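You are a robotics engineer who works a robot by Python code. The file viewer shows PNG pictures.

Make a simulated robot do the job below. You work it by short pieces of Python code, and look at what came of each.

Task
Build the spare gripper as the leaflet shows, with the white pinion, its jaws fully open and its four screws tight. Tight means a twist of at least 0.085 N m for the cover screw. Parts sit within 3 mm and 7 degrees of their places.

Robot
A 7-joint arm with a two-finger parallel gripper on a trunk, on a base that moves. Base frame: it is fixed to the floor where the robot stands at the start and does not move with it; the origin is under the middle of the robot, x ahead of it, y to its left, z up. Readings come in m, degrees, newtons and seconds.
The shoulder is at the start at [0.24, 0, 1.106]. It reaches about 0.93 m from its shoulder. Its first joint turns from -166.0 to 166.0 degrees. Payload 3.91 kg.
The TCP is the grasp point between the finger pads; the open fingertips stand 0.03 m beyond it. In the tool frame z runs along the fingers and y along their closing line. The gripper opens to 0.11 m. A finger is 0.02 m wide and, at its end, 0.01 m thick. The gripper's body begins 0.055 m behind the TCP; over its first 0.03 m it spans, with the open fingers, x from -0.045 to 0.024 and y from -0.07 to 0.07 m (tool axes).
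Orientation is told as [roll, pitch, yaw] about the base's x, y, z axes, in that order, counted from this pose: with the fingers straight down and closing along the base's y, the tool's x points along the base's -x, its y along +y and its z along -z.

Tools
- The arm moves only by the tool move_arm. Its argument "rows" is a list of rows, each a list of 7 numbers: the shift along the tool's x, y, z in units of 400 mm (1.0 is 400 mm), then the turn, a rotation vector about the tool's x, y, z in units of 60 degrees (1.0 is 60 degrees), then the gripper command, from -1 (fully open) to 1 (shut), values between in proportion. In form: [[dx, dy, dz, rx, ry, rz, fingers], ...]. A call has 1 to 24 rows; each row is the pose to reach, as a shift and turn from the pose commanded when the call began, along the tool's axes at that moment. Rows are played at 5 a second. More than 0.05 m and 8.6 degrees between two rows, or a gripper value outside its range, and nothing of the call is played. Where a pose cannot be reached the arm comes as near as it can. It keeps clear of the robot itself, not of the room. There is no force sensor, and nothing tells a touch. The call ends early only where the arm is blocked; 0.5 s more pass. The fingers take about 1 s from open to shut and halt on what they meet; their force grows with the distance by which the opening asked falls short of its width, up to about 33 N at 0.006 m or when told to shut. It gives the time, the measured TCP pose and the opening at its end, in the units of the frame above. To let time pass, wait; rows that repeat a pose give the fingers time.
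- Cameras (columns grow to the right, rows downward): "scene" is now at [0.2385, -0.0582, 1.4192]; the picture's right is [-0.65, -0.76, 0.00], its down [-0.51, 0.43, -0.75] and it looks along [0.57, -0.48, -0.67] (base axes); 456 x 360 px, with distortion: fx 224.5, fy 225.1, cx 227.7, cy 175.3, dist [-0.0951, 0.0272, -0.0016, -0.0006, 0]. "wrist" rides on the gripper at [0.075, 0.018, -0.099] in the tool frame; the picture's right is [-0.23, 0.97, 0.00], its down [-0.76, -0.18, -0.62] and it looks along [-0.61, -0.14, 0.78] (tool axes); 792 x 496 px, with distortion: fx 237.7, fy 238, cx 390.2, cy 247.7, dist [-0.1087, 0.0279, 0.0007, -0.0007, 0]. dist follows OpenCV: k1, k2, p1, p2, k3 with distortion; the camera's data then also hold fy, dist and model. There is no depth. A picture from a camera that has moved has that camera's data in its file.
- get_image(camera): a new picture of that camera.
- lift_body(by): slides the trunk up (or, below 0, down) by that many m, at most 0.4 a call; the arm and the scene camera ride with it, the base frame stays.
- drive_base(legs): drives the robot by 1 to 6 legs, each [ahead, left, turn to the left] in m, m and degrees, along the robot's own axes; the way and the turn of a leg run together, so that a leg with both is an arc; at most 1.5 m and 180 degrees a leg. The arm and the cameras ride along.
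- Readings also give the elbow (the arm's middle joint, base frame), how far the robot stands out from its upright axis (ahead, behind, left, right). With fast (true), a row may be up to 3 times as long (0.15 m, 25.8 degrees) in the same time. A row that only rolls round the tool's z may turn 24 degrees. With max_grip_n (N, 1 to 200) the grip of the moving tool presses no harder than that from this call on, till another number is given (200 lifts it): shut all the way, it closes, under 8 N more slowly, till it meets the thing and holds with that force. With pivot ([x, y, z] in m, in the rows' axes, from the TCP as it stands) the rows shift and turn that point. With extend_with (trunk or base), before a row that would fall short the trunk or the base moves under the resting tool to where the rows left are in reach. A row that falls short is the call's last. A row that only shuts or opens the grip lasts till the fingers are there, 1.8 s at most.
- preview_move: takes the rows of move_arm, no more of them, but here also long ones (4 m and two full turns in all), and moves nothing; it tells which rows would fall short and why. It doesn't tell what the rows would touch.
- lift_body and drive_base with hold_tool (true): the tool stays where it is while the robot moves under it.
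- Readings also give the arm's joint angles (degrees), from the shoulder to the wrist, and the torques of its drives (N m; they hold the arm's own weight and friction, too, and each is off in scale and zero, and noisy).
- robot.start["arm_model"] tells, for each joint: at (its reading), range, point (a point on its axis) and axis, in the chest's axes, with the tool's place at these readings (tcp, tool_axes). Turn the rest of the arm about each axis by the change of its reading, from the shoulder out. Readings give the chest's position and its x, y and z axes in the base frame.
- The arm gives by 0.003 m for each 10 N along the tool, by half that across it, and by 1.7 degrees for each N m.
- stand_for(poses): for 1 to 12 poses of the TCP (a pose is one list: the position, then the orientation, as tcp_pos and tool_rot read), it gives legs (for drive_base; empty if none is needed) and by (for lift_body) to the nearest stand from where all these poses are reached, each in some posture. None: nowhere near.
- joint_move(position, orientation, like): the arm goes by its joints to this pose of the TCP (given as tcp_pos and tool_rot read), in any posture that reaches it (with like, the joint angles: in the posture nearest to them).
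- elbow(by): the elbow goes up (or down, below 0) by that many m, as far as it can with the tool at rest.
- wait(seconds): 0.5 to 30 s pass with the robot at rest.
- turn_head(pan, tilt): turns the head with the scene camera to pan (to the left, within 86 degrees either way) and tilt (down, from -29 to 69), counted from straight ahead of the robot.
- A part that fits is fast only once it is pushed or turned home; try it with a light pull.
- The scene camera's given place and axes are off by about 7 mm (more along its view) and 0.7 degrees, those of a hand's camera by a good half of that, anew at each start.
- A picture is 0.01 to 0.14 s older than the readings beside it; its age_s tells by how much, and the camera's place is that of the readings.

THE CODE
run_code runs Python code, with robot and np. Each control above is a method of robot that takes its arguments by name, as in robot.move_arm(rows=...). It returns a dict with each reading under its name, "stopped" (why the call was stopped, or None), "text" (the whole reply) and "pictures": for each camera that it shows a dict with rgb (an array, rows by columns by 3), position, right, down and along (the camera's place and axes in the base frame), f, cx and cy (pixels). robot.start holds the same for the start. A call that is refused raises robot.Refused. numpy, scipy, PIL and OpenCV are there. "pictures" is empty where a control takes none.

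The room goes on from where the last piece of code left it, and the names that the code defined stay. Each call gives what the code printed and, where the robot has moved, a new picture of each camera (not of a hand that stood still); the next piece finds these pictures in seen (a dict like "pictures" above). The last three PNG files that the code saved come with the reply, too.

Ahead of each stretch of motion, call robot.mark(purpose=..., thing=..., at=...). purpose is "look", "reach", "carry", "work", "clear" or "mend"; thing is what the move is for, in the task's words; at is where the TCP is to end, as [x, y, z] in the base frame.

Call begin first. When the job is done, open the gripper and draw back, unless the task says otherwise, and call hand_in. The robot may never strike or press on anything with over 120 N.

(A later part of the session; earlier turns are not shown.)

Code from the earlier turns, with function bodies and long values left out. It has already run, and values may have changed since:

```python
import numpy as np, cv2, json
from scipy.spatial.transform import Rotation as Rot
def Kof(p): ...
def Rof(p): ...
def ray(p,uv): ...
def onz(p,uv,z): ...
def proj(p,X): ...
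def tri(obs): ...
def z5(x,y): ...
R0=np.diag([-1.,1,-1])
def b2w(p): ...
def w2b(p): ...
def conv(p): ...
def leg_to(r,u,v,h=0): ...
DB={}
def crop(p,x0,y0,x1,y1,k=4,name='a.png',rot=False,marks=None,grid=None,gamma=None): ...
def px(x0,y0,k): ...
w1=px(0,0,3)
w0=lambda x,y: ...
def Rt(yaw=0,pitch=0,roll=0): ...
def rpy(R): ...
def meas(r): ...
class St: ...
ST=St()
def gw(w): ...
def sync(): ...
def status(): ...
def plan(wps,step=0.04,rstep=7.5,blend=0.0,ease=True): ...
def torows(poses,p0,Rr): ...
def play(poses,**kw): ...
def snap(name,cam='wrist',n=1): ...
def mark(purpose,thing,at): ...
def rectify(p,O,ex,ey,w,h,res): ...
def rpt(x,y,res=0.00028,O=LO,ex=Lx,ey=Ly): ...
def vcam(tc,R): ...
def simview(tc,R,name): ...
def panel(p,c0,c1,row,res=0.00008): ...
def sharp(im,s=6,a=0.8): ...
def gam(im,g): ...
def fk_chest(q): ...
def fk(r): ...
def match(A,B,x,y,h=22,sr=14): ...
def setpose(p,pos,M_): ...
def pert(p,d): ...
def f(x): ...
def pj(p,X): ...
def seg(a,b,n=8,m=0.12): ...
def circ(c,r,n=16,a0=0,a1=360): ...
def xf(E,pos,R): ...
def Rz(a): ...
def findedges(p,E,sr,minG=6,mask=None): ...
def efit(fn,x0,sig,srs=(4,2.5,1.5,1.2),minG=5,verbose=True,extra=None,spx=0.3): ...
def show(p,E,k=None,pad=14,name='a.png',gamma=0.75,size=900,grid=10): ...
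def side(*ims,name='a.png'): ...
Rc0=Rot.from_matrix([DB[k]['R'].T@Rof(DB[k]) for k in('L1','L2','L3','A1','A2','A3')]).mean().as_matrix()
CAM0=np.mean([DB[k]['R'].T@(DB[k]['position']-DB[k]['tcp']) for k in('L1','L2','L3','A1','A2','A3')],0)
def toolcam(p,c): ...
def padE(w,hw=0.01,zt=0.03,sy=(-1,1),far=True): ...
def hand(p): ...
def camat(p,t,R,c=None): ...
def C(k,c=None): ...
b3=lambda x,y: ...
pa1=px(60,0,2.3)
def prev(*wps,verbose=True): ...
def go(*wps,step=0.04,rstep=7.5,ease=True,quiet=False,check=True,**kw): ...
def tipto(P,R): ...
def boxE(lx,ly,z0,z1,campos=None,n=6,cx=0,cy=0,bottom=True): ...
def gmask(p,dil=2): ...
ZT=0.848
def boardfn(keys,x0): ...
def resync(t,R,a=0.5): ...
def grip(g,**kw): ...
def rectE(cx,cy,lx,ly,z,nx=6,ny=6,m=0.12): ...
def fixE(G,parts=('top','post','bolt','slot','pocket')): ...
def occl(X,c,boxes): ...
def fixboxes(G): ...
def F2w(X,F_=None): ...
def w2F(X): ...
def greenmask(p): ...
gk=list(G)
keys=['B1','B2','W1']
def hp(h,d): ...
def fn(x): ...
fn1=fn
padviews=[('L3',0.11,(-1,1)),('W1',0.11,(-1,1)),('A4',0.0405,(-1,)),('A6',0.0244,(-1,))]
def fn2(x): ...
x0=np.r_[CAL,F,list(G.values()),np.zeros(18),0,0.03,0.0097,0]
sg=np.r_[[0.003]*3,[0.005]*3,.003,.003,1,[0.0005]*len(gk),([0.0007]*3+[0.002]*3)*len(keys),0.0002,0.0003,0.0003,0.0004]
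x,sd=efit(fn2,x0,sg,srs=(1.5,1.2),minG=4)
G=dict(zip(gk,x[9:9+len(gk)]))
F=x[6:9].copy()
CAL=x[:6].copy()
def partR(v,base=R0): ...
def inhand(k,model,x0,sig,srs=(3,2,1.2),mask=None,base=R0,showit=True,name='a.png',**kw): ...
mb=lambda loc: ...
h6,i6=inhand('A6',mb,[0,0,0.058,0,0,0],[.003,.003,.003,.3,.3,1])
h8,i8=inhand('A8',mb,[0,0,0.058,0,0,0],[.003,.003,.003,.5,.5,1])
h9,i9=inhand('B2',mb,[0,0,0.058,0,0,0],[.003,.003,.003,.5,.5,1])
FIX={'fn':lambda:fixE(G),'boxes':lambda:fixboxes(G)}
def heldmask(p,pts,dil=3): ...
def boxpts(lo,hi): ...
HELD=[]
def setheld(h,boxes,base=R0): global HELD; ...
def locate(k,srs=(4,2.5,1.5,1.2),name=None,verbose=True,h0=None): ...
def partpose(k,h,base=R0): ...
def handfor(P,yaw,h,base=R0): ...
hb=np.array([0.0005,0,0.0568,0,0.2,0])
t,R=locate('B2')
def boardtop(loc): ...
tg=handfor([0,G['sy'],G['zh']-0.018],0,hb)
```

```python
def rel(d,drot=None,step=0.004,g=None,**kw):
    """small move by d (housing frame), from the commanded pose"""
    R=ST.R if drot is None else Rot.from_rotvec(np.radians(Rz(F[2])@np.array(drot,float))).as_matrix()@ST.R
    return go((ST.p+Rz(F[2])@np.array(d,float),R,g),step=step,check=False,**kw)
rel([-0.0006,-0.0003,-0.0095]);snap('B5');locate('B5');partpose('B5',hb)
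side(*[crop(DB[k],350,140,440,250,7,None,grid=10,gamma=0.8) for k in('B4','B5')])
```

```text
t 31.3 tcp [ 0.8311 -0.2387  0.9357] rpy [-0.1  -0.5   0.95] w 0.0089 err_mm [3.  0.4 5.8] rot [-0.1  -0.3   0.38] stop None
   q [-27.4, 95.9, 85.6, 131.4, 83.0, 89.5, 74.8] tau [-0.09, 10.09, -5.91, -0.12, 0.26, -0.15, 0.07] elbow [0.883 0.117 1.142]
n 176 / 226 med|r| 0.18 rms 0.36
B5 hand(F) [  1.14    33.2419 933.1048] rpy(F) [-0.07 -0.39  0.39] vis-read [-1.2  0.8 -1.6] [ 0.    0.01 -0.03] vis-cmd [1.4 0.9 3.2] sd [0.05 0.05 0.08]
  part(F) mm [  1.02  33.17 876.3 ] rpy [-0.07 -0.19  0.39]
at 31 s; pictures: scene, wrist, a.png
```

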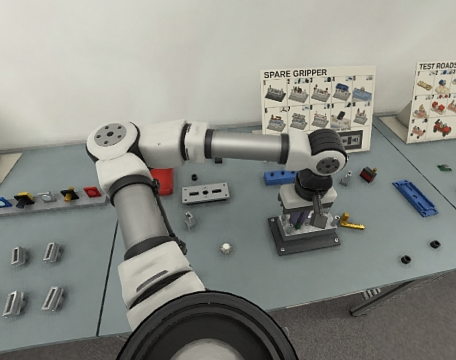

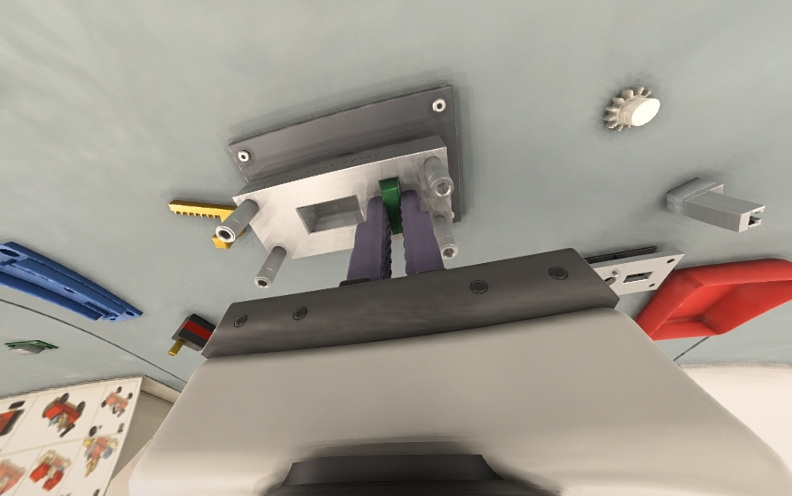

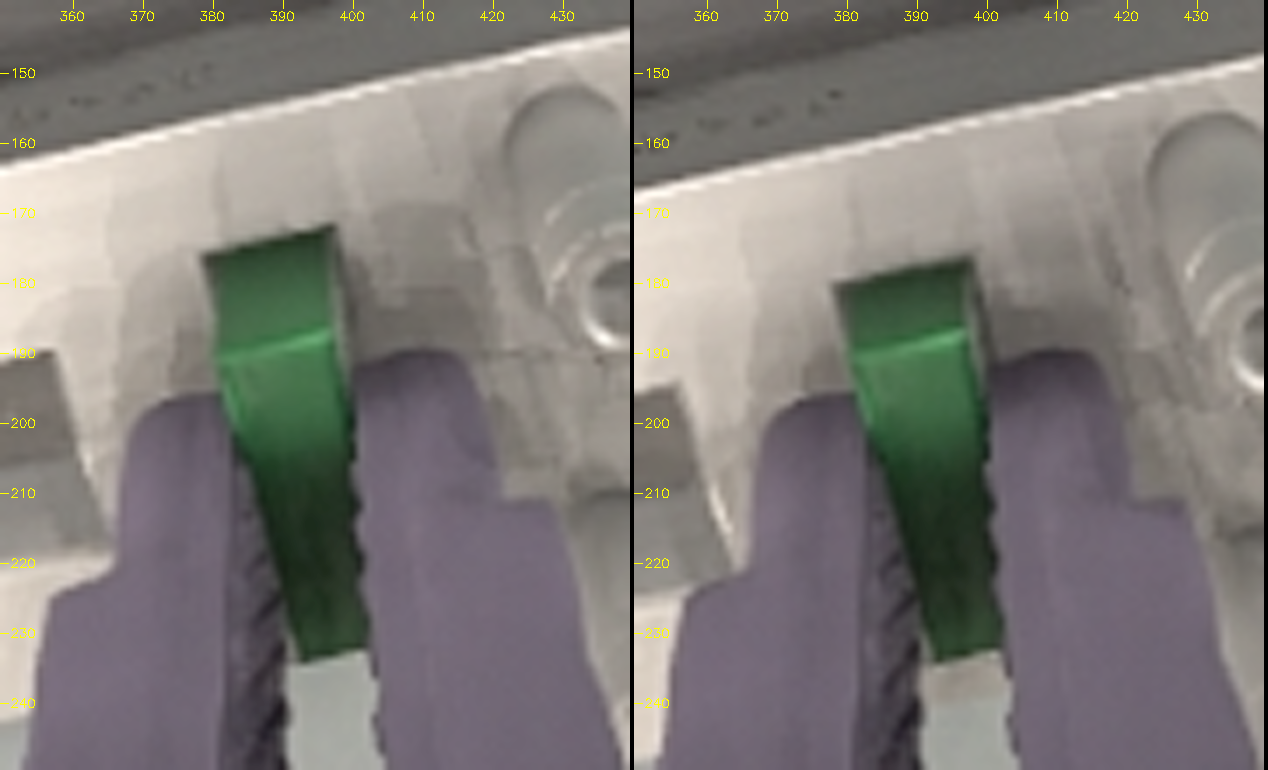

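```python
mark('clear','green board',ST.p+[0,0,0.06])
def letgo(unload,w,up,step=0.02):
    p0=ST.p+[0,0,unload]
    play([(p0,ST.R,ST.g),(p0,ST.R,gw(w)),(p0,ST.R,gw(w)),(p0,ST.R,gw(w)),(p0,ST.R,gw(w))]+[(p0+[0,0,z],ST.R,gw(w)) for z in np.linspace(0,up,int(np.ceil(up/step))+2)[1:]]);status()
letgo(0.0025,0.022,0.045)
HELD=[]
snap('B6');locate('B6')
x0=np.r_[0,G['sy'],G['zh']-0.0243,0]
fn=lambda x:[(DB['B6']['cam'],xf(boardtop(w2F(DB['B6']['cam']['position'])-x0[:3]),F2w(x[:3]),Rz(F[2]+x[3])),gmask(DB['B6']))]
x,sd=efit(fn,x0,[0.0005,0.0005,0.002,1]);print(x,sd)
side(show(*fn(x)[0][:2],name=None,size=500),crop(DB['W1'],110,240,190,305,8,None,grid=10,gamma=0.8),crop(DB['B2'],190,270,290,330,7,None,grid=10,gamma=0.8))
crop(DB['S3'],325,150,445,275,8,'b.png',grid=10)
```

```text
t 33.7 tcp [ 0.83   -0.2402  0.9809] rpy [ 0.   -0.5   0.95] w 0.0219 err_mm [ 2.  -1.   3.5] rot [ 0.   -0.3   0.38] stop None
   q [-27.4, 99.0, 79.2, 129.9, 76.6, 92.5, 75.2] tau [0.09, 11.0, -8.38, -0.65, 0.15, 0.02, -0.02] elbow [0.878 0.114 1.162]
n 193 / 231 med|r| 0.18 rms 0.32
B6 hand(F) [  0.3611  32.4912 979.0438] rpy(F) [ 0.03 -0.39  0.37] vis-read [-1.2  0.5 -1.2] [-0.    0.07 -0.05] vis-cmd [0.7 0.1 1.6] sd [0.09 0.09 0.11]
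n 35 / 35 med|r| 0.12 rms 0.4
[0.0003 0.0328 0.8769 0.2223] [0.0003 0.0001 0.0006 0.3891]
at 34 s; pictures: scene, wrist, a.png, b.png
```

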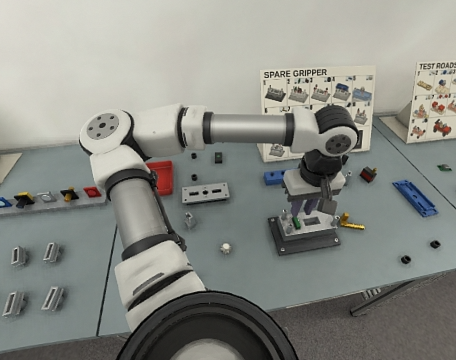

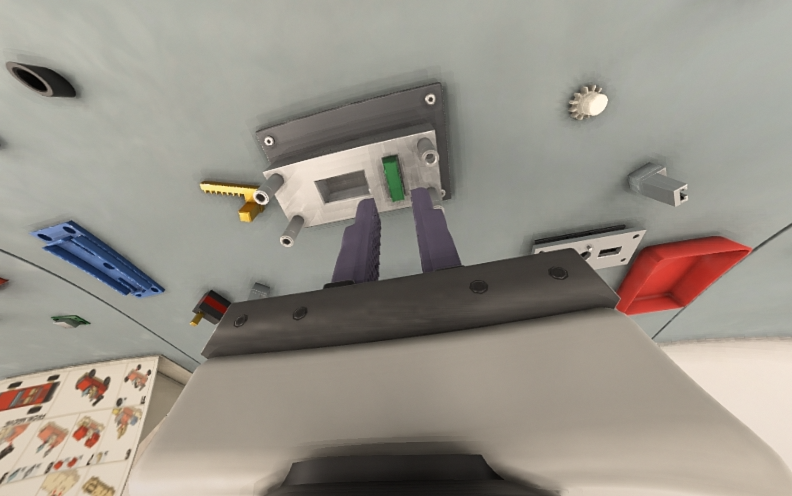

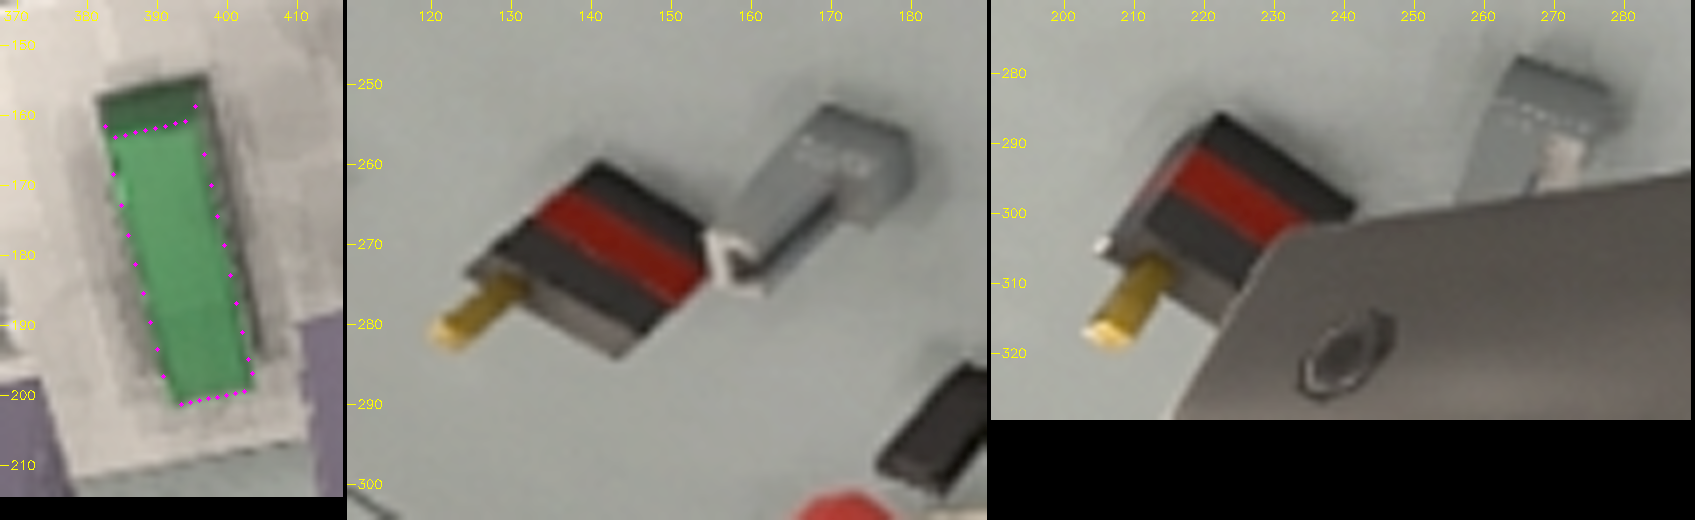

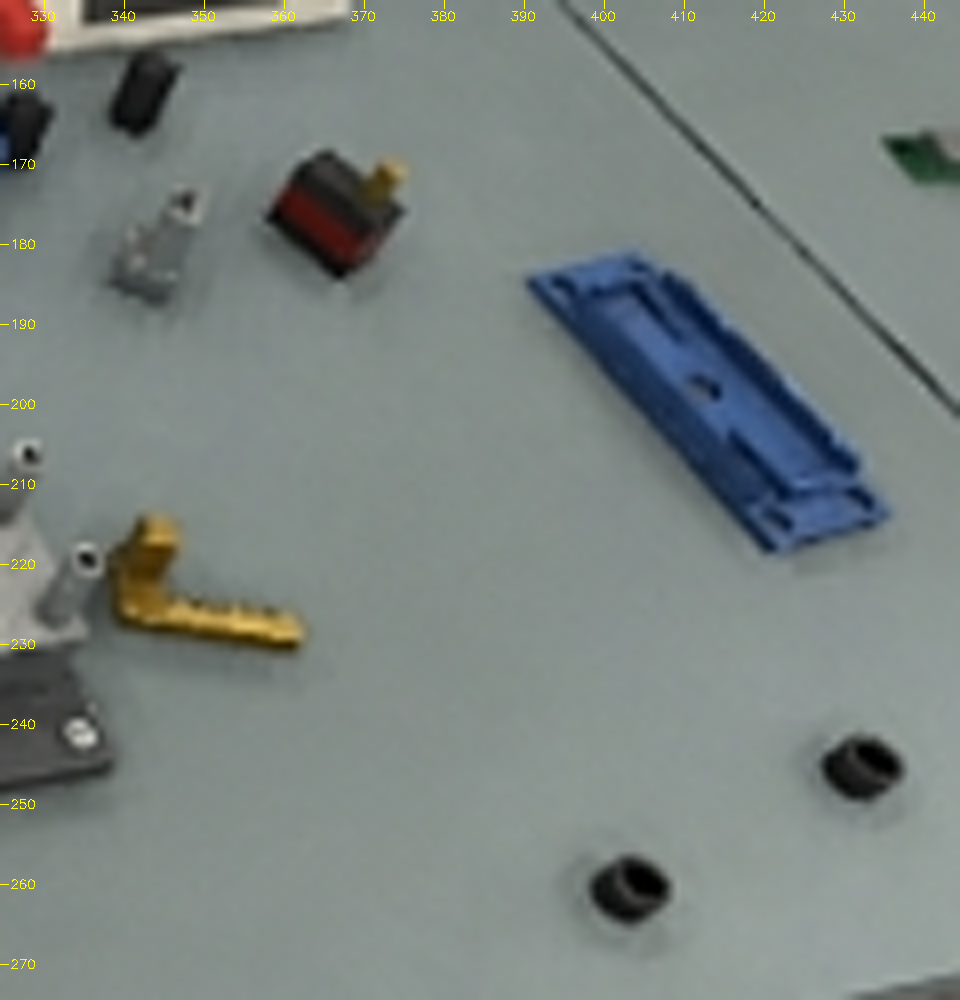

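```python
d1=lambda x,y:px(110,240,8)(x-347,y);d2=lambda x,y:px(190,270,7)(x-991,y)
print(tri([(C('W1'),d1(598,159)),(DB['B2']['cam'],d2(1221,111))]))
print(tri([(C('W1'),d1(447,335)),(DB['B2']['cam'],d2(1108,335))]))
a=onz(DB['B2']['cam'],d2(1221,111),ZT);b=onz(DB['B2']['cam'],d2(1358,207),ZT);print(a,b,np.linalg.norm(b-a),np.degrees(np.arctan2(*(b-a)[1::-1])))
for uv in [(492,257),(642,338),(617,359),(464,273)]: print(onz(C('W1'),d1(*uv),ZT+0.034))
print('finger2 top',onz(C('W1'),d1(735,260),ZT+0.05), 'key',tri([(C('W1'),w1(550,955)),(C('A1'),pa1(165,557))]))
```

```text
(array([ 0.9617, -0.5546,  0.849 ]), [array([-0.1,  0.1]), array([ 0.1, -0.2])])
(array([ 0.9732, -0.5597,  0.9031]), [array([-0.2,  0.2]), array([ 0.2, -0.2])])
[ 0.9628 -0.5563  0.848 ] [ 1.0008 -0.544   0.848 ] 0.039865899170548544 18.029813842670166
[ 0.9655 -0.5596  0.882 ]
[ 0.9998 -0.5455  0.882 ]
[ 1.005  -0.5606  0.882 ]
[ 0.9684 -0.573   0.882 ]
finger2 top [ 0.9717 -0.4659  0.898 ] key (array([ 1.0175, -0.372 ,  0.9864]), [array([-0.8,  0.6]), array([ 1.7, -1.4])])
at 34 s; pictures: none, as the robot has not moved
```

```python
resync(*DB['B6']['loc'])
Rg=Rt(18);t=tipto([0.985,-0.5597,0.922],Rg)
mark('reach','servo',t-[0,0,0.048])
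go(([0.85,-0.31,0.995],),([0.92,-0.48,0.99],Rt(12),gw(0.04)),(t+[0,0,0.012],Rg),(t,));p=snap('C1')
def servoE(loc,lx=0.04,ly=0.02,h=0.034): return boxE(lx,ly,0,h,loc,8)
def onTable(k,model,x0,sig,srs=(5,3,1.5,1.2),name='a.png',cam=None,size=700,pad=30,**kw):
    c=C(k) if cam is None else cam;x0=np.array(x0,float);loc=Rz(-x0[3])@(c['position']-x0[:3]);m=gmask(DB[k])
    fn=lambda x:[(c,xf(model(loc,*x[4:]),x[:3],Rz(x[3])),m)]
    x,sd=efit(fn,x0,sig,srs,**kw);print(k,'pos',x[:3]*1e3,'yaw',x[3].round(2),'dims',x[4:]*1e3,'sd',(sd[:3]*1e3).round(2),sd[3].round(2))
    im=show(*fn(x)[0][:2],name=name,size=size,pad=pad);return x,im
xs,_=onTable('C1',servoE,[0.985,-0.5597,ZT,18,0.04,0.02,0.034],[.004,.004,0,3,.001,.001,.002])
```

```text
t 36.4 tcp [ 0.9853 -0.5606  0.9531] rpy [ 0.    0.1  18.05] w 0.04 err_mm [ 0.3 -0.9  1.1] rot [-0.03  0.1   0.05] stop None
   q [31.4, 96.3, 93.2, 39.7, 83.3, 92.8, 90.9] tau [-0.58, 20.85, -6.26, 0.11, 0.2, -0.03, -0.01] elbow [ 0.835 -0.229  1.132]
n 72 / 72 med|r| 0.13 rms 0.26
C1 pos [ 987.1976 -559.3827  848.    ] yaw 18.45 dims [40.566  19.8353 33.1736] sd [0.16 0.05 0.  ] 0.18
at 36 s; pictures: scene, wrist, a.png
```

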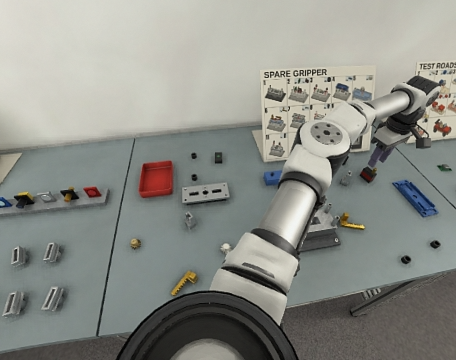

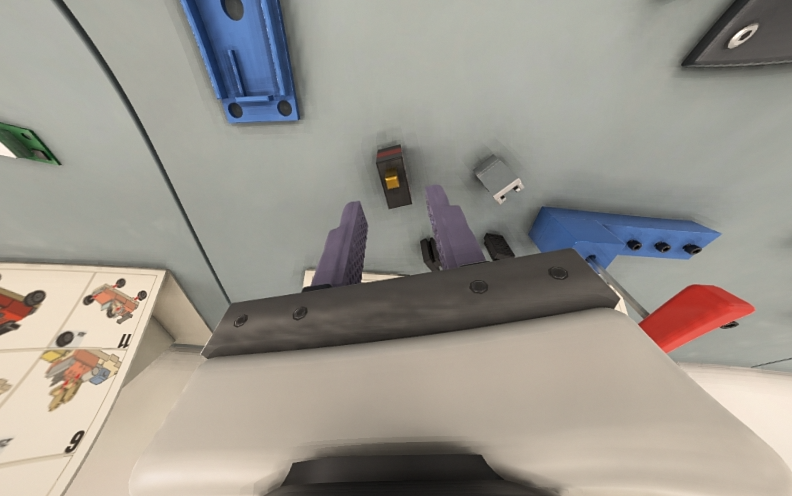

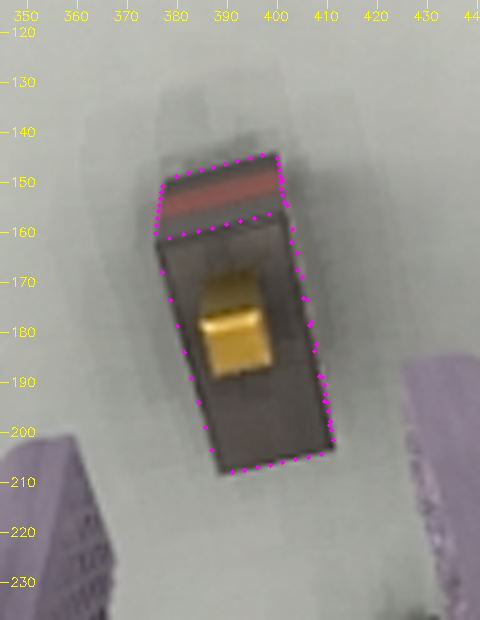

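```python
resync(*hand(DB['C1']),a=0.3)
Rg=Rt(18.4);t=tipto([0.9868,-0.5595,0.8745],Rg)
go((t+[0,0,0.025],Rg),(t,Rg,gw(0.032)),step=0.014);snap('C2')
ms_=lambda loc,h=0.034:boxE(0.04,0.0199,0,h,loc,8)
h2,i2=inhand('C2',ms_,[0,0,0.056,0,0,0,0.0335],[.003,.003,.003,.3,.3,1,0.001]);print(hand(DB['C2'])[0])
assert abs(h2[1])<0.003 and abs(h2[0])<0.004
grip(1);snap('C3')
mark('carry','servo',F2w([0,G['ky'],0.933]))
go((t+[-0.004,0.004,0.06],),step=0.025);snap('C4')
h4,i4=inhand('C4',ms_,np.r_[h2[0],0,h2[2],0,0,0,h2[6]],[.002,.002,.001,.5,.5,1,0.0005]);side(i2,i4)
```

```text
t 38.0 tcp [ 0.9881 -0.5594  0.9058] rpy [ 0.    0.2  18.35] w 0.0318 err_mm [1.3 0.1 1.3] rot [-0.06  0.19 -0.05] stop None
   q [30.8, 92.7, 94.5, 40.6, 84.6, 89.1, 90.4] tau [-0.08, 20.7, -6.37, 0.03, 0.12, 0.03, -0.01] elbow [ 0.842 -0.228  1.112]
n 71 / 72 med|r| 0.17 rms 0.33
C2 pos [ 1.4558  0.0381 57.045 ] rot [-0.51 -0.35  0.13] [0.0339] sd [0.22 0.1  0.68] [0.18 0.24 0.15]
[ 0.9882 -0.5583  0.9056]
grip 0.0193 None t 39.0
t 40.3 tcp [ 0.9838 -0.5559  0.9654] rpy [ 0.    0.2  18.35] w 0.0193 err_mm [ 1.  -0.4  0.9] rot [-0.06  0.19 -0.05] stop None
   q [29.9, 97.4, 92.7, 42.2, 82.8, 93.6, 89.5] tau [-0.04, 20.29, -6.39, -0.45, 0.2, 0.07, 0.07] elbow [ 0.843 -0.224  1.144]
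n 47 / 72 med|r| 0.09 rms 0.17
C4 pos [ 1.7287 -0.2133 56.4048] rot [-0.47 -0.63 -0.91] [0.0338] sd [0.18 0.13 0.5 ] [0.21 0.23 0.38]
at 40 s; pictures: scene, wrist, a.png
```

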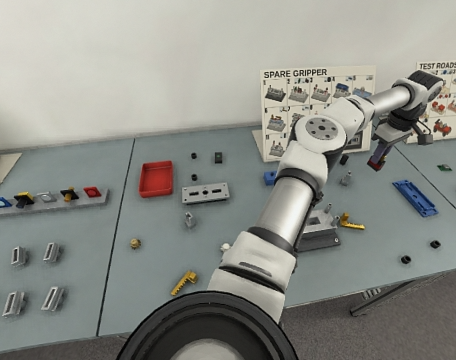

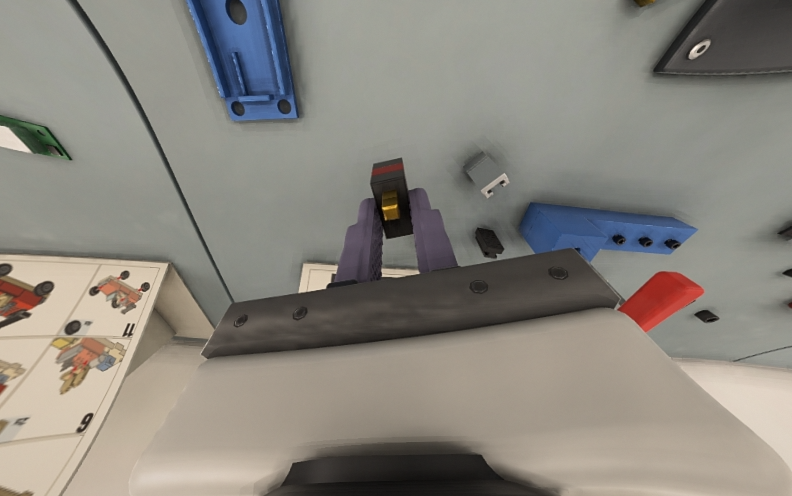

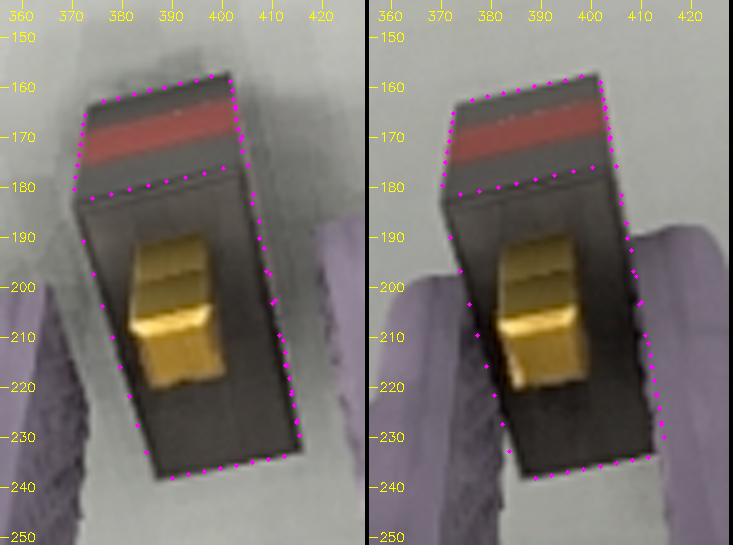

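```python
hs_=np.array([0.00155,-0.0001,0.0568,0,0,0]);setheld(hs_,[([-.02,-.01,0],[.02,.01,.034]),([-.015,-.005,0.034],[-.005,.005,.055])])
def fixE2():
    return np.vstack([fixE(G,('top','post','bolt','pocket'))])
FIX['fn']=fixE2;FIX['boxes']=lambda:fixboxes(G)+[([-.017,G['sy']-.006,G['zh']],[.017,G['sy']+.006,G['zh']+.011])]
resync(*hand(DB['C4']),a=0.3)
tg=handfor([0,G['ky'],G['zh']+0.035],-90,hs_)
go(([0.93,-0.47,1.01],Rt(-10)),(tg[0]+[0.005,-0.01,0.02],Rt(-84)),tg);snap('C5');locate('C5',name='a.png');partpose('C5',hs_)
```

```text
t 43.9 tcp [ 0.828  -0.2853  0.9944] rpy [ -0.2   -0.3  -89.35] w 0.0193 err_mm [-0.9 -2.1  2. ] rot [-0.3   0.2   0.08] stop None
   q [-18.4, 94.2, 75.9, 124.0, 78.5, 98.9, 162.2] tau [-0.31, 11.91, -8.51, -1.05, 0.2, 0.1, 0.08] elbow [0.899 0.068 1.137]
n 108 / 246 med|r| 0.23 rms 0.48
C5 hand(F) [ -0.3161 -14.0988 991.8296] rpy(F) [ -0.11  -0.31 -90.03] vis-read [ 0.3  0.4 -1.6] [ 0.01 -0.02 -0.09] vis-cmd [-0.4 -2.4 -0.6] sd [0.13 0.11 0.18]
  part(F) mm [ -0.52 -12.86 935.02] rpy [ -0.11  -0.31 -90.03]
at 44 s; pictures: scene, wrist, a.png
```

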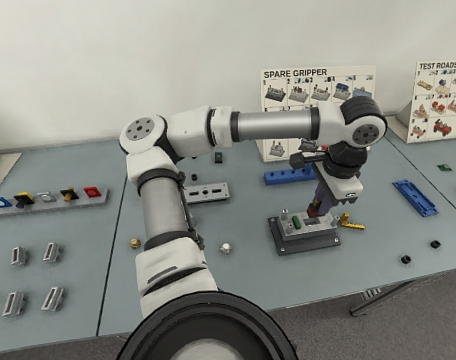

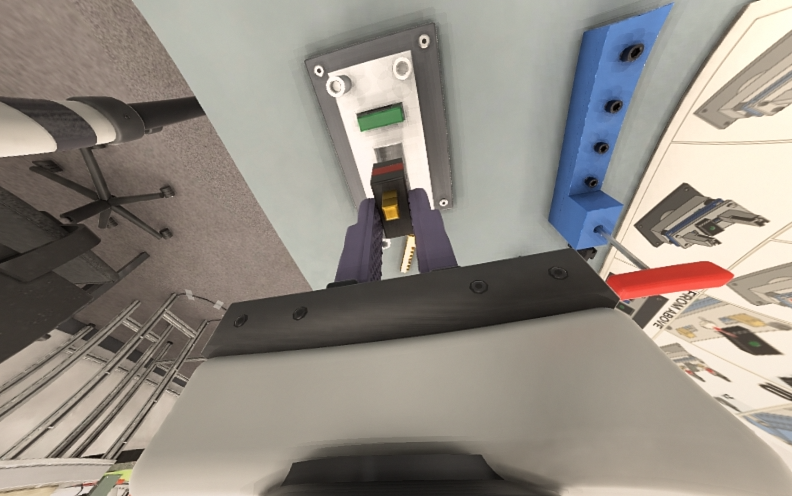

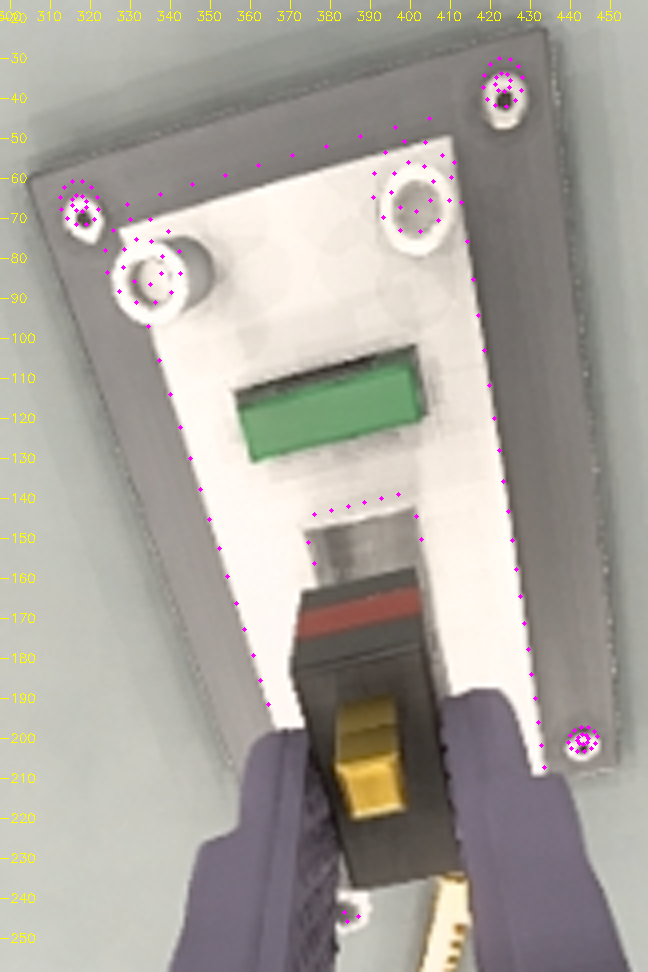

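```python
def gradimg(p):
    if 'gx' not in p:
        im=cv2.GaussianBlur(p['rgb'].astype(np.float32),(0,0),0.9);p['gx']=cv2.Sobel(im,-1,1,0)/8;p['gy']=cv2.Sobel(im,-1,0,1)/8
    return p['gx'],p['gy']
def escore(c,E,gx,gy,m=None):
    uv=pj(c,E[:,:3]);t=pj(c,E[:,:3]+E[:,3:6]*1e-4)-uv;t/=np.linalg.norm(t,axis=1)[:,None]
    U=uv[:,:1].astype(np.float32);V=uv[:,1:].astype(np.float32)
    a=cv2.remap(gx,U,V,cv2.INTER_LINEAR)[:,0];b=cv2.remap(gy,U,V,cv2.INTER_LINEAR)[:,0]
    g=np.sqrt(np.linalg.norm(-a*t[:,1:]+b*t[:,:1],axis=1))
    if m is not None: g=g*(1-cv2.remap(m,U,V,cv2.INTER_NEAREST)[:,0])
    return g.sum()
def coarse(c,E,p,m,rxy=0.005,rz=0.002,st=0.0007):
    gx,gy=gradimg(p);best=(-1,None)
    for dz in (np.arange(-rz,rz+1e-6,0.002) if rz else [0]):
        for dx in np.arange(-rxy,rxy+1e-6,st):
            for dy in np.arange(-rxy,rxy+1e-6,st):
                sc=escore(c,E+[dx,dy,dz,0,0,0],gx,gy,m)
                if sc>best[0]: best=(sc,np.array([dx,dy,dz]))
    return best[1]
def locate(k,srs=(2,1.5,1.2),name=None,verbose=True):
    p=DB[k];c=C(k);h=hand(p);m=gmask(p)|heldmask(p,HELD)
    E=FIX['fn']();E=E[~occl(E[:,:3],w2F(c['position']),FIX['boxes']())];E=xf(E,[F[0],F[1],0],Rz(F[2]))
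    d0=-coarse(c,E,p,m);p['E']=E;p['m']=m
    fn=lambda d:[(camat(p,*hp(h,d)),E,m)]
    d,sd=efit(fn,np.r_[d0,0,0,0],[0.002]*3+[0.002]*3,srs,verbose=False)
    t,R=hp(h,d);p['loc']=(t,R);p['cam']=camat(p,t,R)
    e,n,w=findedges(p['cam'],E,1.2,5,m);r_=((pj(p['cam'],E[:,:3])-e)*n).sum(1)[w>0]
    if verbose: print(k,'hand(F)',(w2F(t)*1e3).round(2),'rpy(F)',rpy(Rz(-F[2])@R).round(2),'vis-read',(d[:3]*1e3).round(1),np.degrees(d[3:]).round(2),'vis-cmd',((t-p['cmd'][0])*1e3).round(1),'n',len(r_),'rms',r_.std().round(2))
    if name:
        uv=pj(p['cam'],E[:,:3]).astype(int);ok=(uv[:,0]>0)&(uv[:,0]<792)&(uv[:,1]>0)&(uv[:,1]<496);ok[ok]=m[uv[ok,1],uv[ok,0]]==0
        show(p['cam'],E[ok],name=name,size=900)
    return t,R
locate('C5',name='a.png');partpose('C5',hs_)
p=DB['C5'];Rp=Rof(p)@Rc0.T;print(p['position']-Rp@CAM0,p['tcp'],fk(ST.r)[0],p['loc'][0],ST.p)
```

```text
C5 hand(F) [ -0.51 -11.02 991.68] rpy(F) [ -0.    -0.37 -90.04] vis-read [ 0.1  3.5 -1.8] [-0.04 -0.13 -0.1 ] vis-cmd [-0.6  0.7 -0.7] n 154 rms 0.33
  part(F) mm [ -0.61  -9.83 934.87] rpy [ -0.    -0.37 -90.04]
[ 0.8285 -0.2869  0.9925] [ 0.828  -0.2853  0.9944] [ 0.8282 -0.2843  0.9936] [ 0.8283 -0.2826  0.9917] [ 0.8289 -0.2833  0.9924]
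at 44 s; pictures: a.png
```

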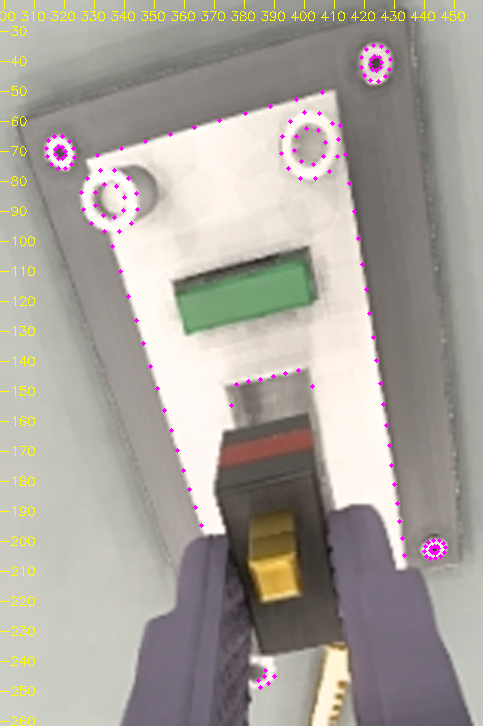

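```python
def approach(k,P,yaw,h,name,step=0.012,base=R0,a=0.5,img='a.png',via=None):
    resync(*DB[k]['loc'],a=a);tg=handfor(P,yaw,h,base)
    w=[] if via is None else [(tg[0]+[0,0,via],tg[1])]
    go(*w,tg,step=step,quiet=True);snap(name);locate(name,name=img);print('   tau',ST.r['joint torques'],'w',ST.r['grip_width']);return partpose(name,h,base)
approach('C5',[0,G['ky'],G['zh']+0.003],-90,hs_,'C6')
```

```text
C6 hand(F) [  0.52 -11.56 960.  ] rpy(F) [  0.     0.29 -89.89] vis-read [ 0.   2.5 -1.5] [ 0.08  0.03 -0.02] vis-cmd [ 0.4  0.1 -0.4] n 146 rms 0.33
   tau [-0.1, 12.31, -8.89, -0.37, 0.15, 0.12, 0.0] w 0.0193
  part(F) mm [  0.42  -9.73 903.21] rpy [  0.     0.29 -89.89]
at 45 s; pictures: scene, wrist, a.png
```

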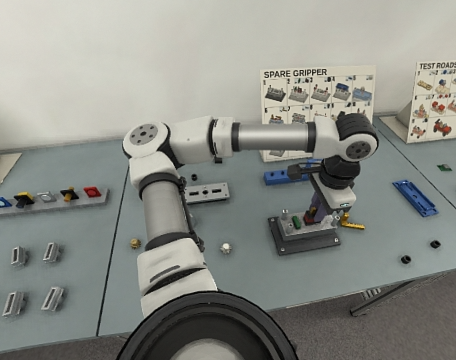

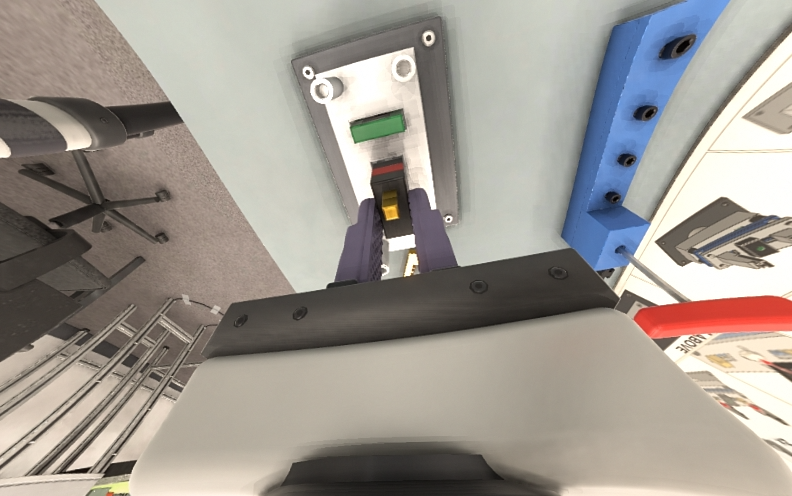

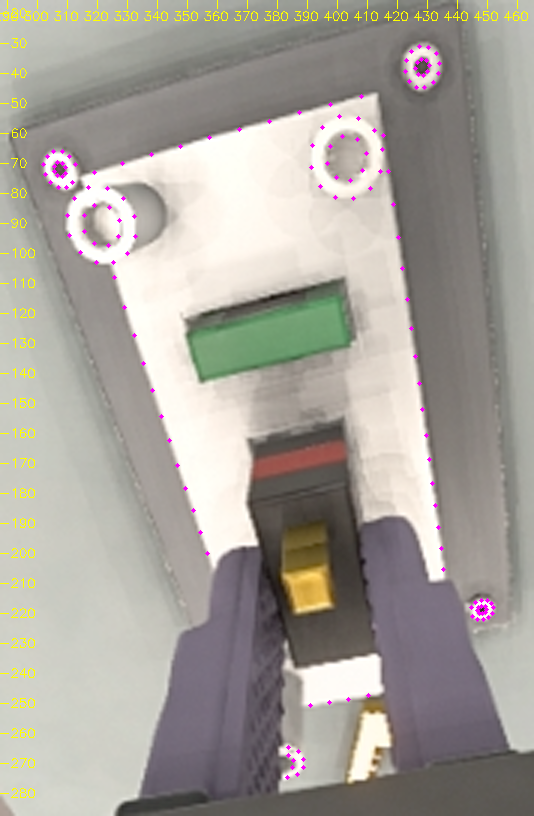

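```python
approach('C6',[0,G['ky'],G['zh']-0.012],-90,hs_,'C7',step=0.004,via=0.012,img=None)
t,R=DB['C7']['loc']
assert abs(t[2]-ST.p[2])<0.0017
rel([0,0,-0.015]);snap('C8');locate('C8');partpose('C8',hs_)
side(*[crop(DB[k],350,130,440,260,6,None,grid=10,gamma=0.8) for k in('C6','C7','C8')])
```

```text
C7 hand(F) [  0.14 -11.66 946.04] rpy(F) [  0.02   0.3  -89.87] vis-read [-0.4  2.4 -1. ] [ 0.14 -0.03 -0.03] vis-cmd [0.  0.  0.6] n 131 rms 0.36
   tau [-0.14, 12.07, -8.74, -0.18, 0.22, 0.05, 0.04] w 0.0193
  part(F) mm [  0.05  -9.82 889.25] rpy [  0.02   0.3  -89.87]
t 47.8 tcp [ 0.8302 -0.2851  0.9357] rpy [  0.1    0.   -89.25] w 0.0193 err_mm [ 1.3 -1.8  5.3] rot [ 0.   -0.1   0.18] stop None
   q [-18.7, 90.5, 83.4, 125.6, 85.7, 95.1, 162.1] tau [-0.2, 9.84, -5.57, 0.16, 0.37, -0.17, 0.11] elbow [0.9   0.067 1.104]
C8 hand(F) [ -0.05 -11.79 934.61] rpy(F) [  0.15   0.18 -89.91] vis-read [-1.1  2.5 -0.9] [ 0.14 -0.05 -0.06] vis-cmd [-0.1 -0.1  4.2] n 132 rms 0.33
  part(F) mm [  0.   -10.07 877.81] rpy [  0.15   0.18 -89.91]
at 48 s; pictures: scene, wrist, a.png
```

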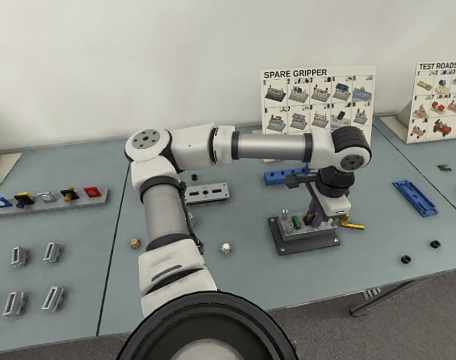

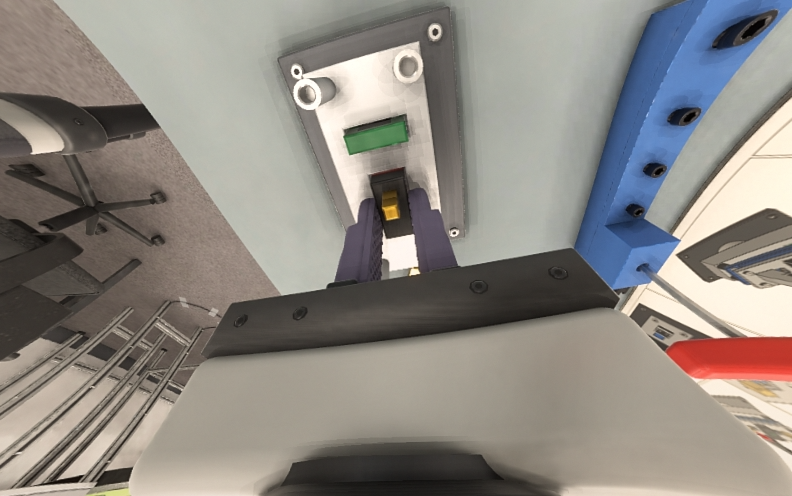

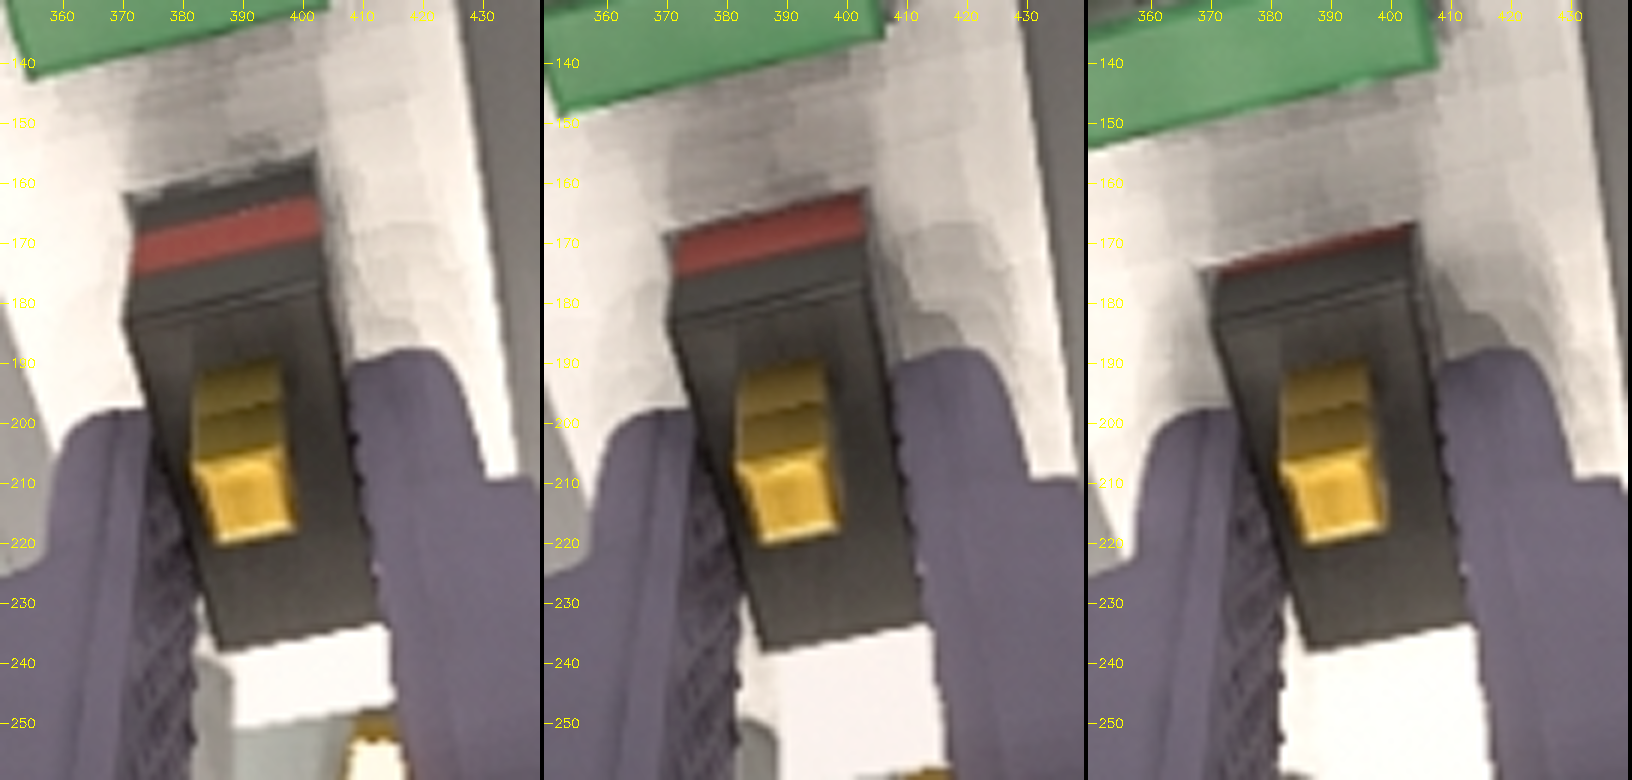

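```python
ims=[]
for k in('B1','B3','B5'):
    if 'cam' not in DB[k]: locate(k)
    c=DB[k]['cam'];gx,gy=gradimg(DB[k])
    zs=np.arange(0.012,0.032,0.0005)
    sc=[escore(c,xf(seg([G['klx']/2,-0.026,G['zh']-z],[G['klx']/2,0.004,G['zh']-z],20),[F[0],F[1],0],Rz(F[2])),gx,gy) for z in zs]
    print(k,zs[np.argmax(sc)],np.round(sc).astype(int))
    ims.append(show(c,xf(rectE(0,G['ky'],G['klx'],G['kly'],G['zh']-0.024),[F[0],F[1],0],Rz(F[2])),name=None,size=500))
side(*ims)
```

```text
B1 hand(F) [   8.42   46.07 1043.28] rpy(F) [-0.01  0.   44.45] vis-read [-0.2  0.1 -1. ] [0.08 0.03 0.02] vis-cmd [ 1.7 -0.4 -1.7] n 178 rms 0.24
B1 0.012 [85 81 79 76 74 72 71 69 68 67 66 65 63 62 60 58 56 53 50 46 42 37 31 26 23 24 27 31 35 39 42 45 47 49 50 51 52 53 53 53]
B3 0.02250000000000001 [37 34 31 29 27 26 25 26 27 28 30 34 39 43 49 54 59 64 68 72 74 75 75 73 69 65 59 53 45 37 28 20 17 22 27 30 32 34 36 38]
B5 0.02250000000000001 [50 50 49 47 44 40 36 30 25 21 19 20 22 28 37 46 55 62 69 73 76 78 77 74 70 64 57 49 40 30 21 18 22 26 28 29 30 30 31 31]
at 48 s; pictures: a.png
```

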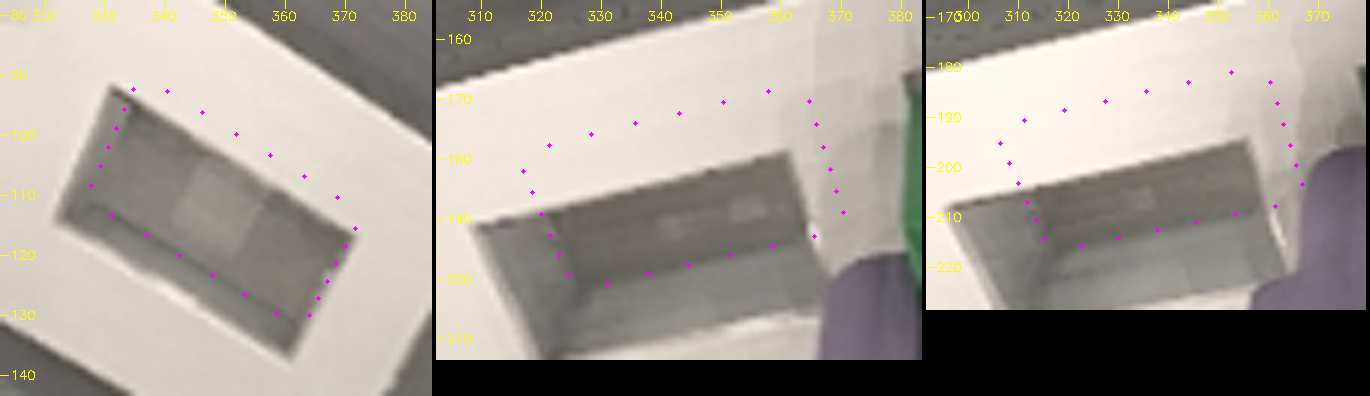

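```python
mark('clear','servo',ST.p+[0,0,0.055])
letgo(0.0035,0.032,0.05);HELD=[]
snap('C9');locate('C9');c=DB['C9']['cam'];m=gmask(DB['C9'])
TF=lambda E:xf(E,[F[0],F[1],0],Rz(F[2]))
def fn(x): return [(c,TF(np.vstack([rectE(x[0],x[1],0.0318,0.0098,x[2],8,4),rectE(x[3],x[4],0.0199,0.04,x[5],6,8),rectE(x[6],x[7],x[9],x[9],x[8],4,4)])),m)]
x,sd=efit(fn,[0,0.0328,0.911,0,-0.010,0.9118,0,0,0.933,0.008],[.0005,.0003,.001,.0005,.0005,.001,.0005,.0003,.002,.001],srs=(3,2,1.2));print(x*1e3,sd*1e3)
a=show(*fn(x)[0][:2],name=None,size=600)
for uv in((88,99),(25,150)): print(onz(DB['B2']['cam'],uv,ZT+0.006))
for k,uv in(('A2',(327,114)),('A2',(393,199))): print(onz(C(k),uv,ZT+0.006))
side(a,crop(DB['A2'],305,92,350,137,14,None,gamma=0.55,grid=10))
```

```text
t 50.4 tcp [ 0.8279 -0.2851  0.9852] rpy [ -0.1    0.1  -89.25] w 0.0322 err_mm [-1.  -1.8  1.3] rot [0.1  0.1  0.18] stop None
   q [-18.2, 94.1, 77.2, 124.1, 79.2, 98.3, 162.1] tau [0.26, 11.75, -8.67, -0.78, 0.18, 0.09, 0.07] elbow [0.901 0.063 1.133]
C9 hand(F) [ -0.21 -11.98 983.89] rpy(F) [ -0.05   0.14 -89.93] vis-read [-0.2  2.6 -1.3] [ 0.02 -0.02 -0.1 ] vis-cmd [-0.3 -0.3 -0. ] n 175 rms 0.39
n 60 / 68 med|r| 0.14 rms 0.31
[ -0.2966  32.955  911.4231  -0.1915  -9.9135 911.5918   0.4152   0.0452 931.7295   8.1064] [0.1445 0.1311 0.7434 0.1057 0.2803 0.5993 0.1063 0.2775 0.7463 0.1261]
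[ 0.7035 -0.506   0.854 ]
[ 0.7271 -0.6137  0.854 ]
[1.0699 0.0102 0.854 ]
[1.1758 0.0092 0.854 ]
at 50 s; pictures: scene, wrist, a.png
```

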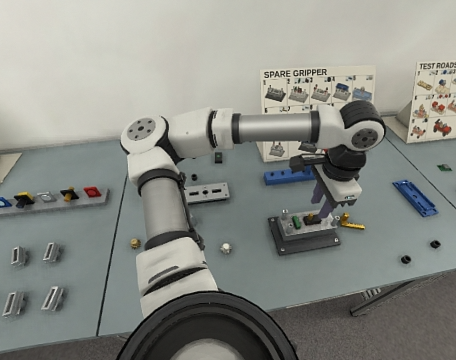

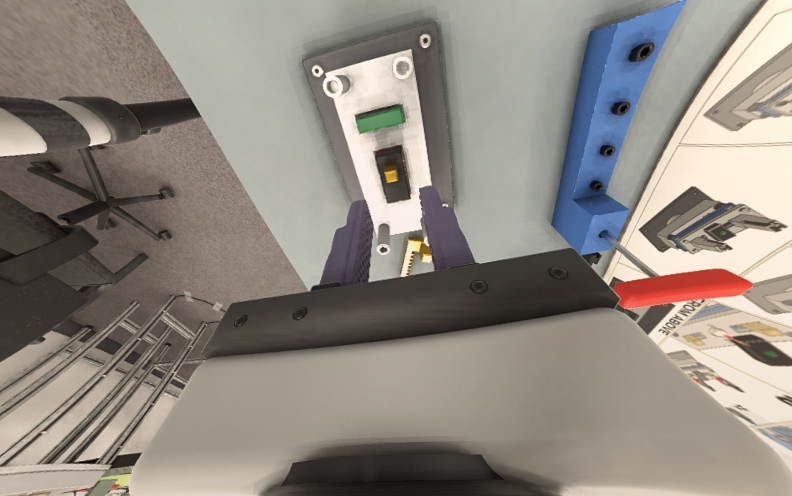

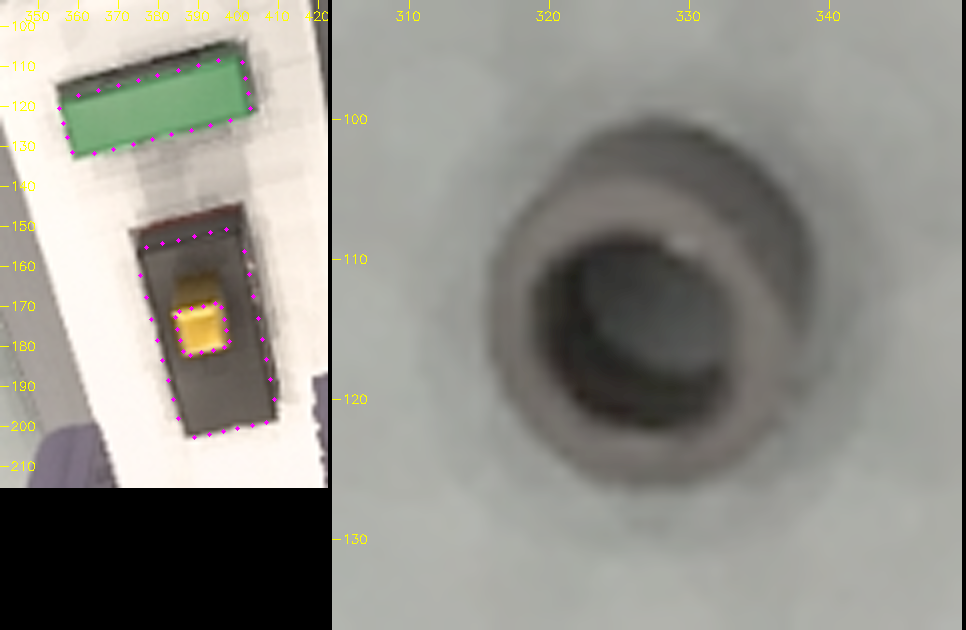

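```python
def cylE(loc,r,z0,z1,ri=None,n=20,bottom=True,sil=True):
    a=np.degrees(np.arctan2(loc[1],loc[0]));dd=np.hypot(loc[0],loc[1]);hw=np.degrees(np.arccos(min(0.999,0.009/dd)))
    E=[circ([0,0,z1],r,n)]
    if ri: E.append(circ([0,0,z1],ri,n))
    if bottom: E.append(circ([0,0,z0],r,12,a-hw*0.85,a+hw*0.85))
    if sil:
        for s_ in(1,-1):
            b=np.radians(a+s_*hw);E.append(seg([r*np.cos(b),r*np.sin(b),z0],[r*np.cos(b),r*np.sin(b),z1],3,0.2))
    return np.vstack(E)
spE=lambda loc,r=0.009,ri=0.006,h=0.012:cylE(loc,r,0,h,ri)
def onTable(k,model,x0,sig,srs=(2.5,1.5,1.2),name='a.png',cam=None,size=500,pad=25,rxy=0.006,**kw):
    c=C(k) if cam is None else cam;x0=np.array(x0,float);loc=Rz(-x0[3])@(c['position']-x0[:3]);m=gmask(DB[k])
    if rxy: x0[:3]+=coarse(c,xf(model(loc,*x0[4:]),x0[:3],Rz(x0[3])),DB[k],m,rxy,0)
    fn=lambda x:[(c,xf(model(loc,*x[4:]),x[:3],Rz(x[3])),m)]
    x,sd=efit(fn,x0,sig,srs,**kw);print(k,'pos',(x[:3]*1e3).round(2),'yaw',x[3].round(2),'dims',(x[4:]*1e3).round(2),'sd',(sd[:3]*1e3).round(2),sd[3].round(2))
    im=show(*fn(x)[0][:2],name=name,size=size,pad=pad,gamma=0.6);return x,im
FIX['fn']=lambda:np.vstack([fixE(G,('top','post','bolt')),rectE(-0.0002,0.0329,0.0318,0.0098,0.9113,8,4),rectE(0,-0.010,0.0199,0.04,0.9116,6,8)])
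BX=[([-.016,G['sy']-.005,G['zh']],[.016,G['sy']+.005,0.911]),([-.01,-.03,G['zh']],[.01,.01,0.9112]),([-.005,-.005,.911],[.005,.005,0.932])]
FIX['boxes']=lambda:fixboxes(G)+BX
resync(*DB['C9']['loc'])
Rg=Rt(-30);t=tipto([0.7035,-0.506,0.875],Rg)
mark('reach','spacer',t-[0,0,0.024])
go(([0.80,-0.36,0.985],Rt(-70)),(t+[0.005,0.01,0.03],Rg),(t,));p=snap('D1')
xs,_=onTable('D1',spE,[0.7035,-0.506,0.8488,0,0.009,0.006,0.012],[.004,.004,0,0,.001,.001,.002])
```

```text
t 52.9 tcp [ 0.7045 -0.5072  0.9056] rpy [ -0.2    0.1  -29.75] w 0.0322 err_mm [ 1.  -1.2  0.6] rot [-0.12  0.19  0.25] stop None
   q [22.4, 94.4, 92.1, 100.2, 86.1, 86.9, 87.3] tau [-0.58, 14.35, -9.85, 0.05, 0.24, -0.07, 0.08] elbow [ 0.868 -0.184  1.126]
n 56 / 58 med|r| 0.2 rms 0.39
D1 pos [ 705.26 -506.41  848.8 ] yaw 0.0 dims [ 8.83  5.97 13.35] sd [0.11 0.09 0.  ] 0.0
at 53 s; pictures: scene, wrist, a.png
```

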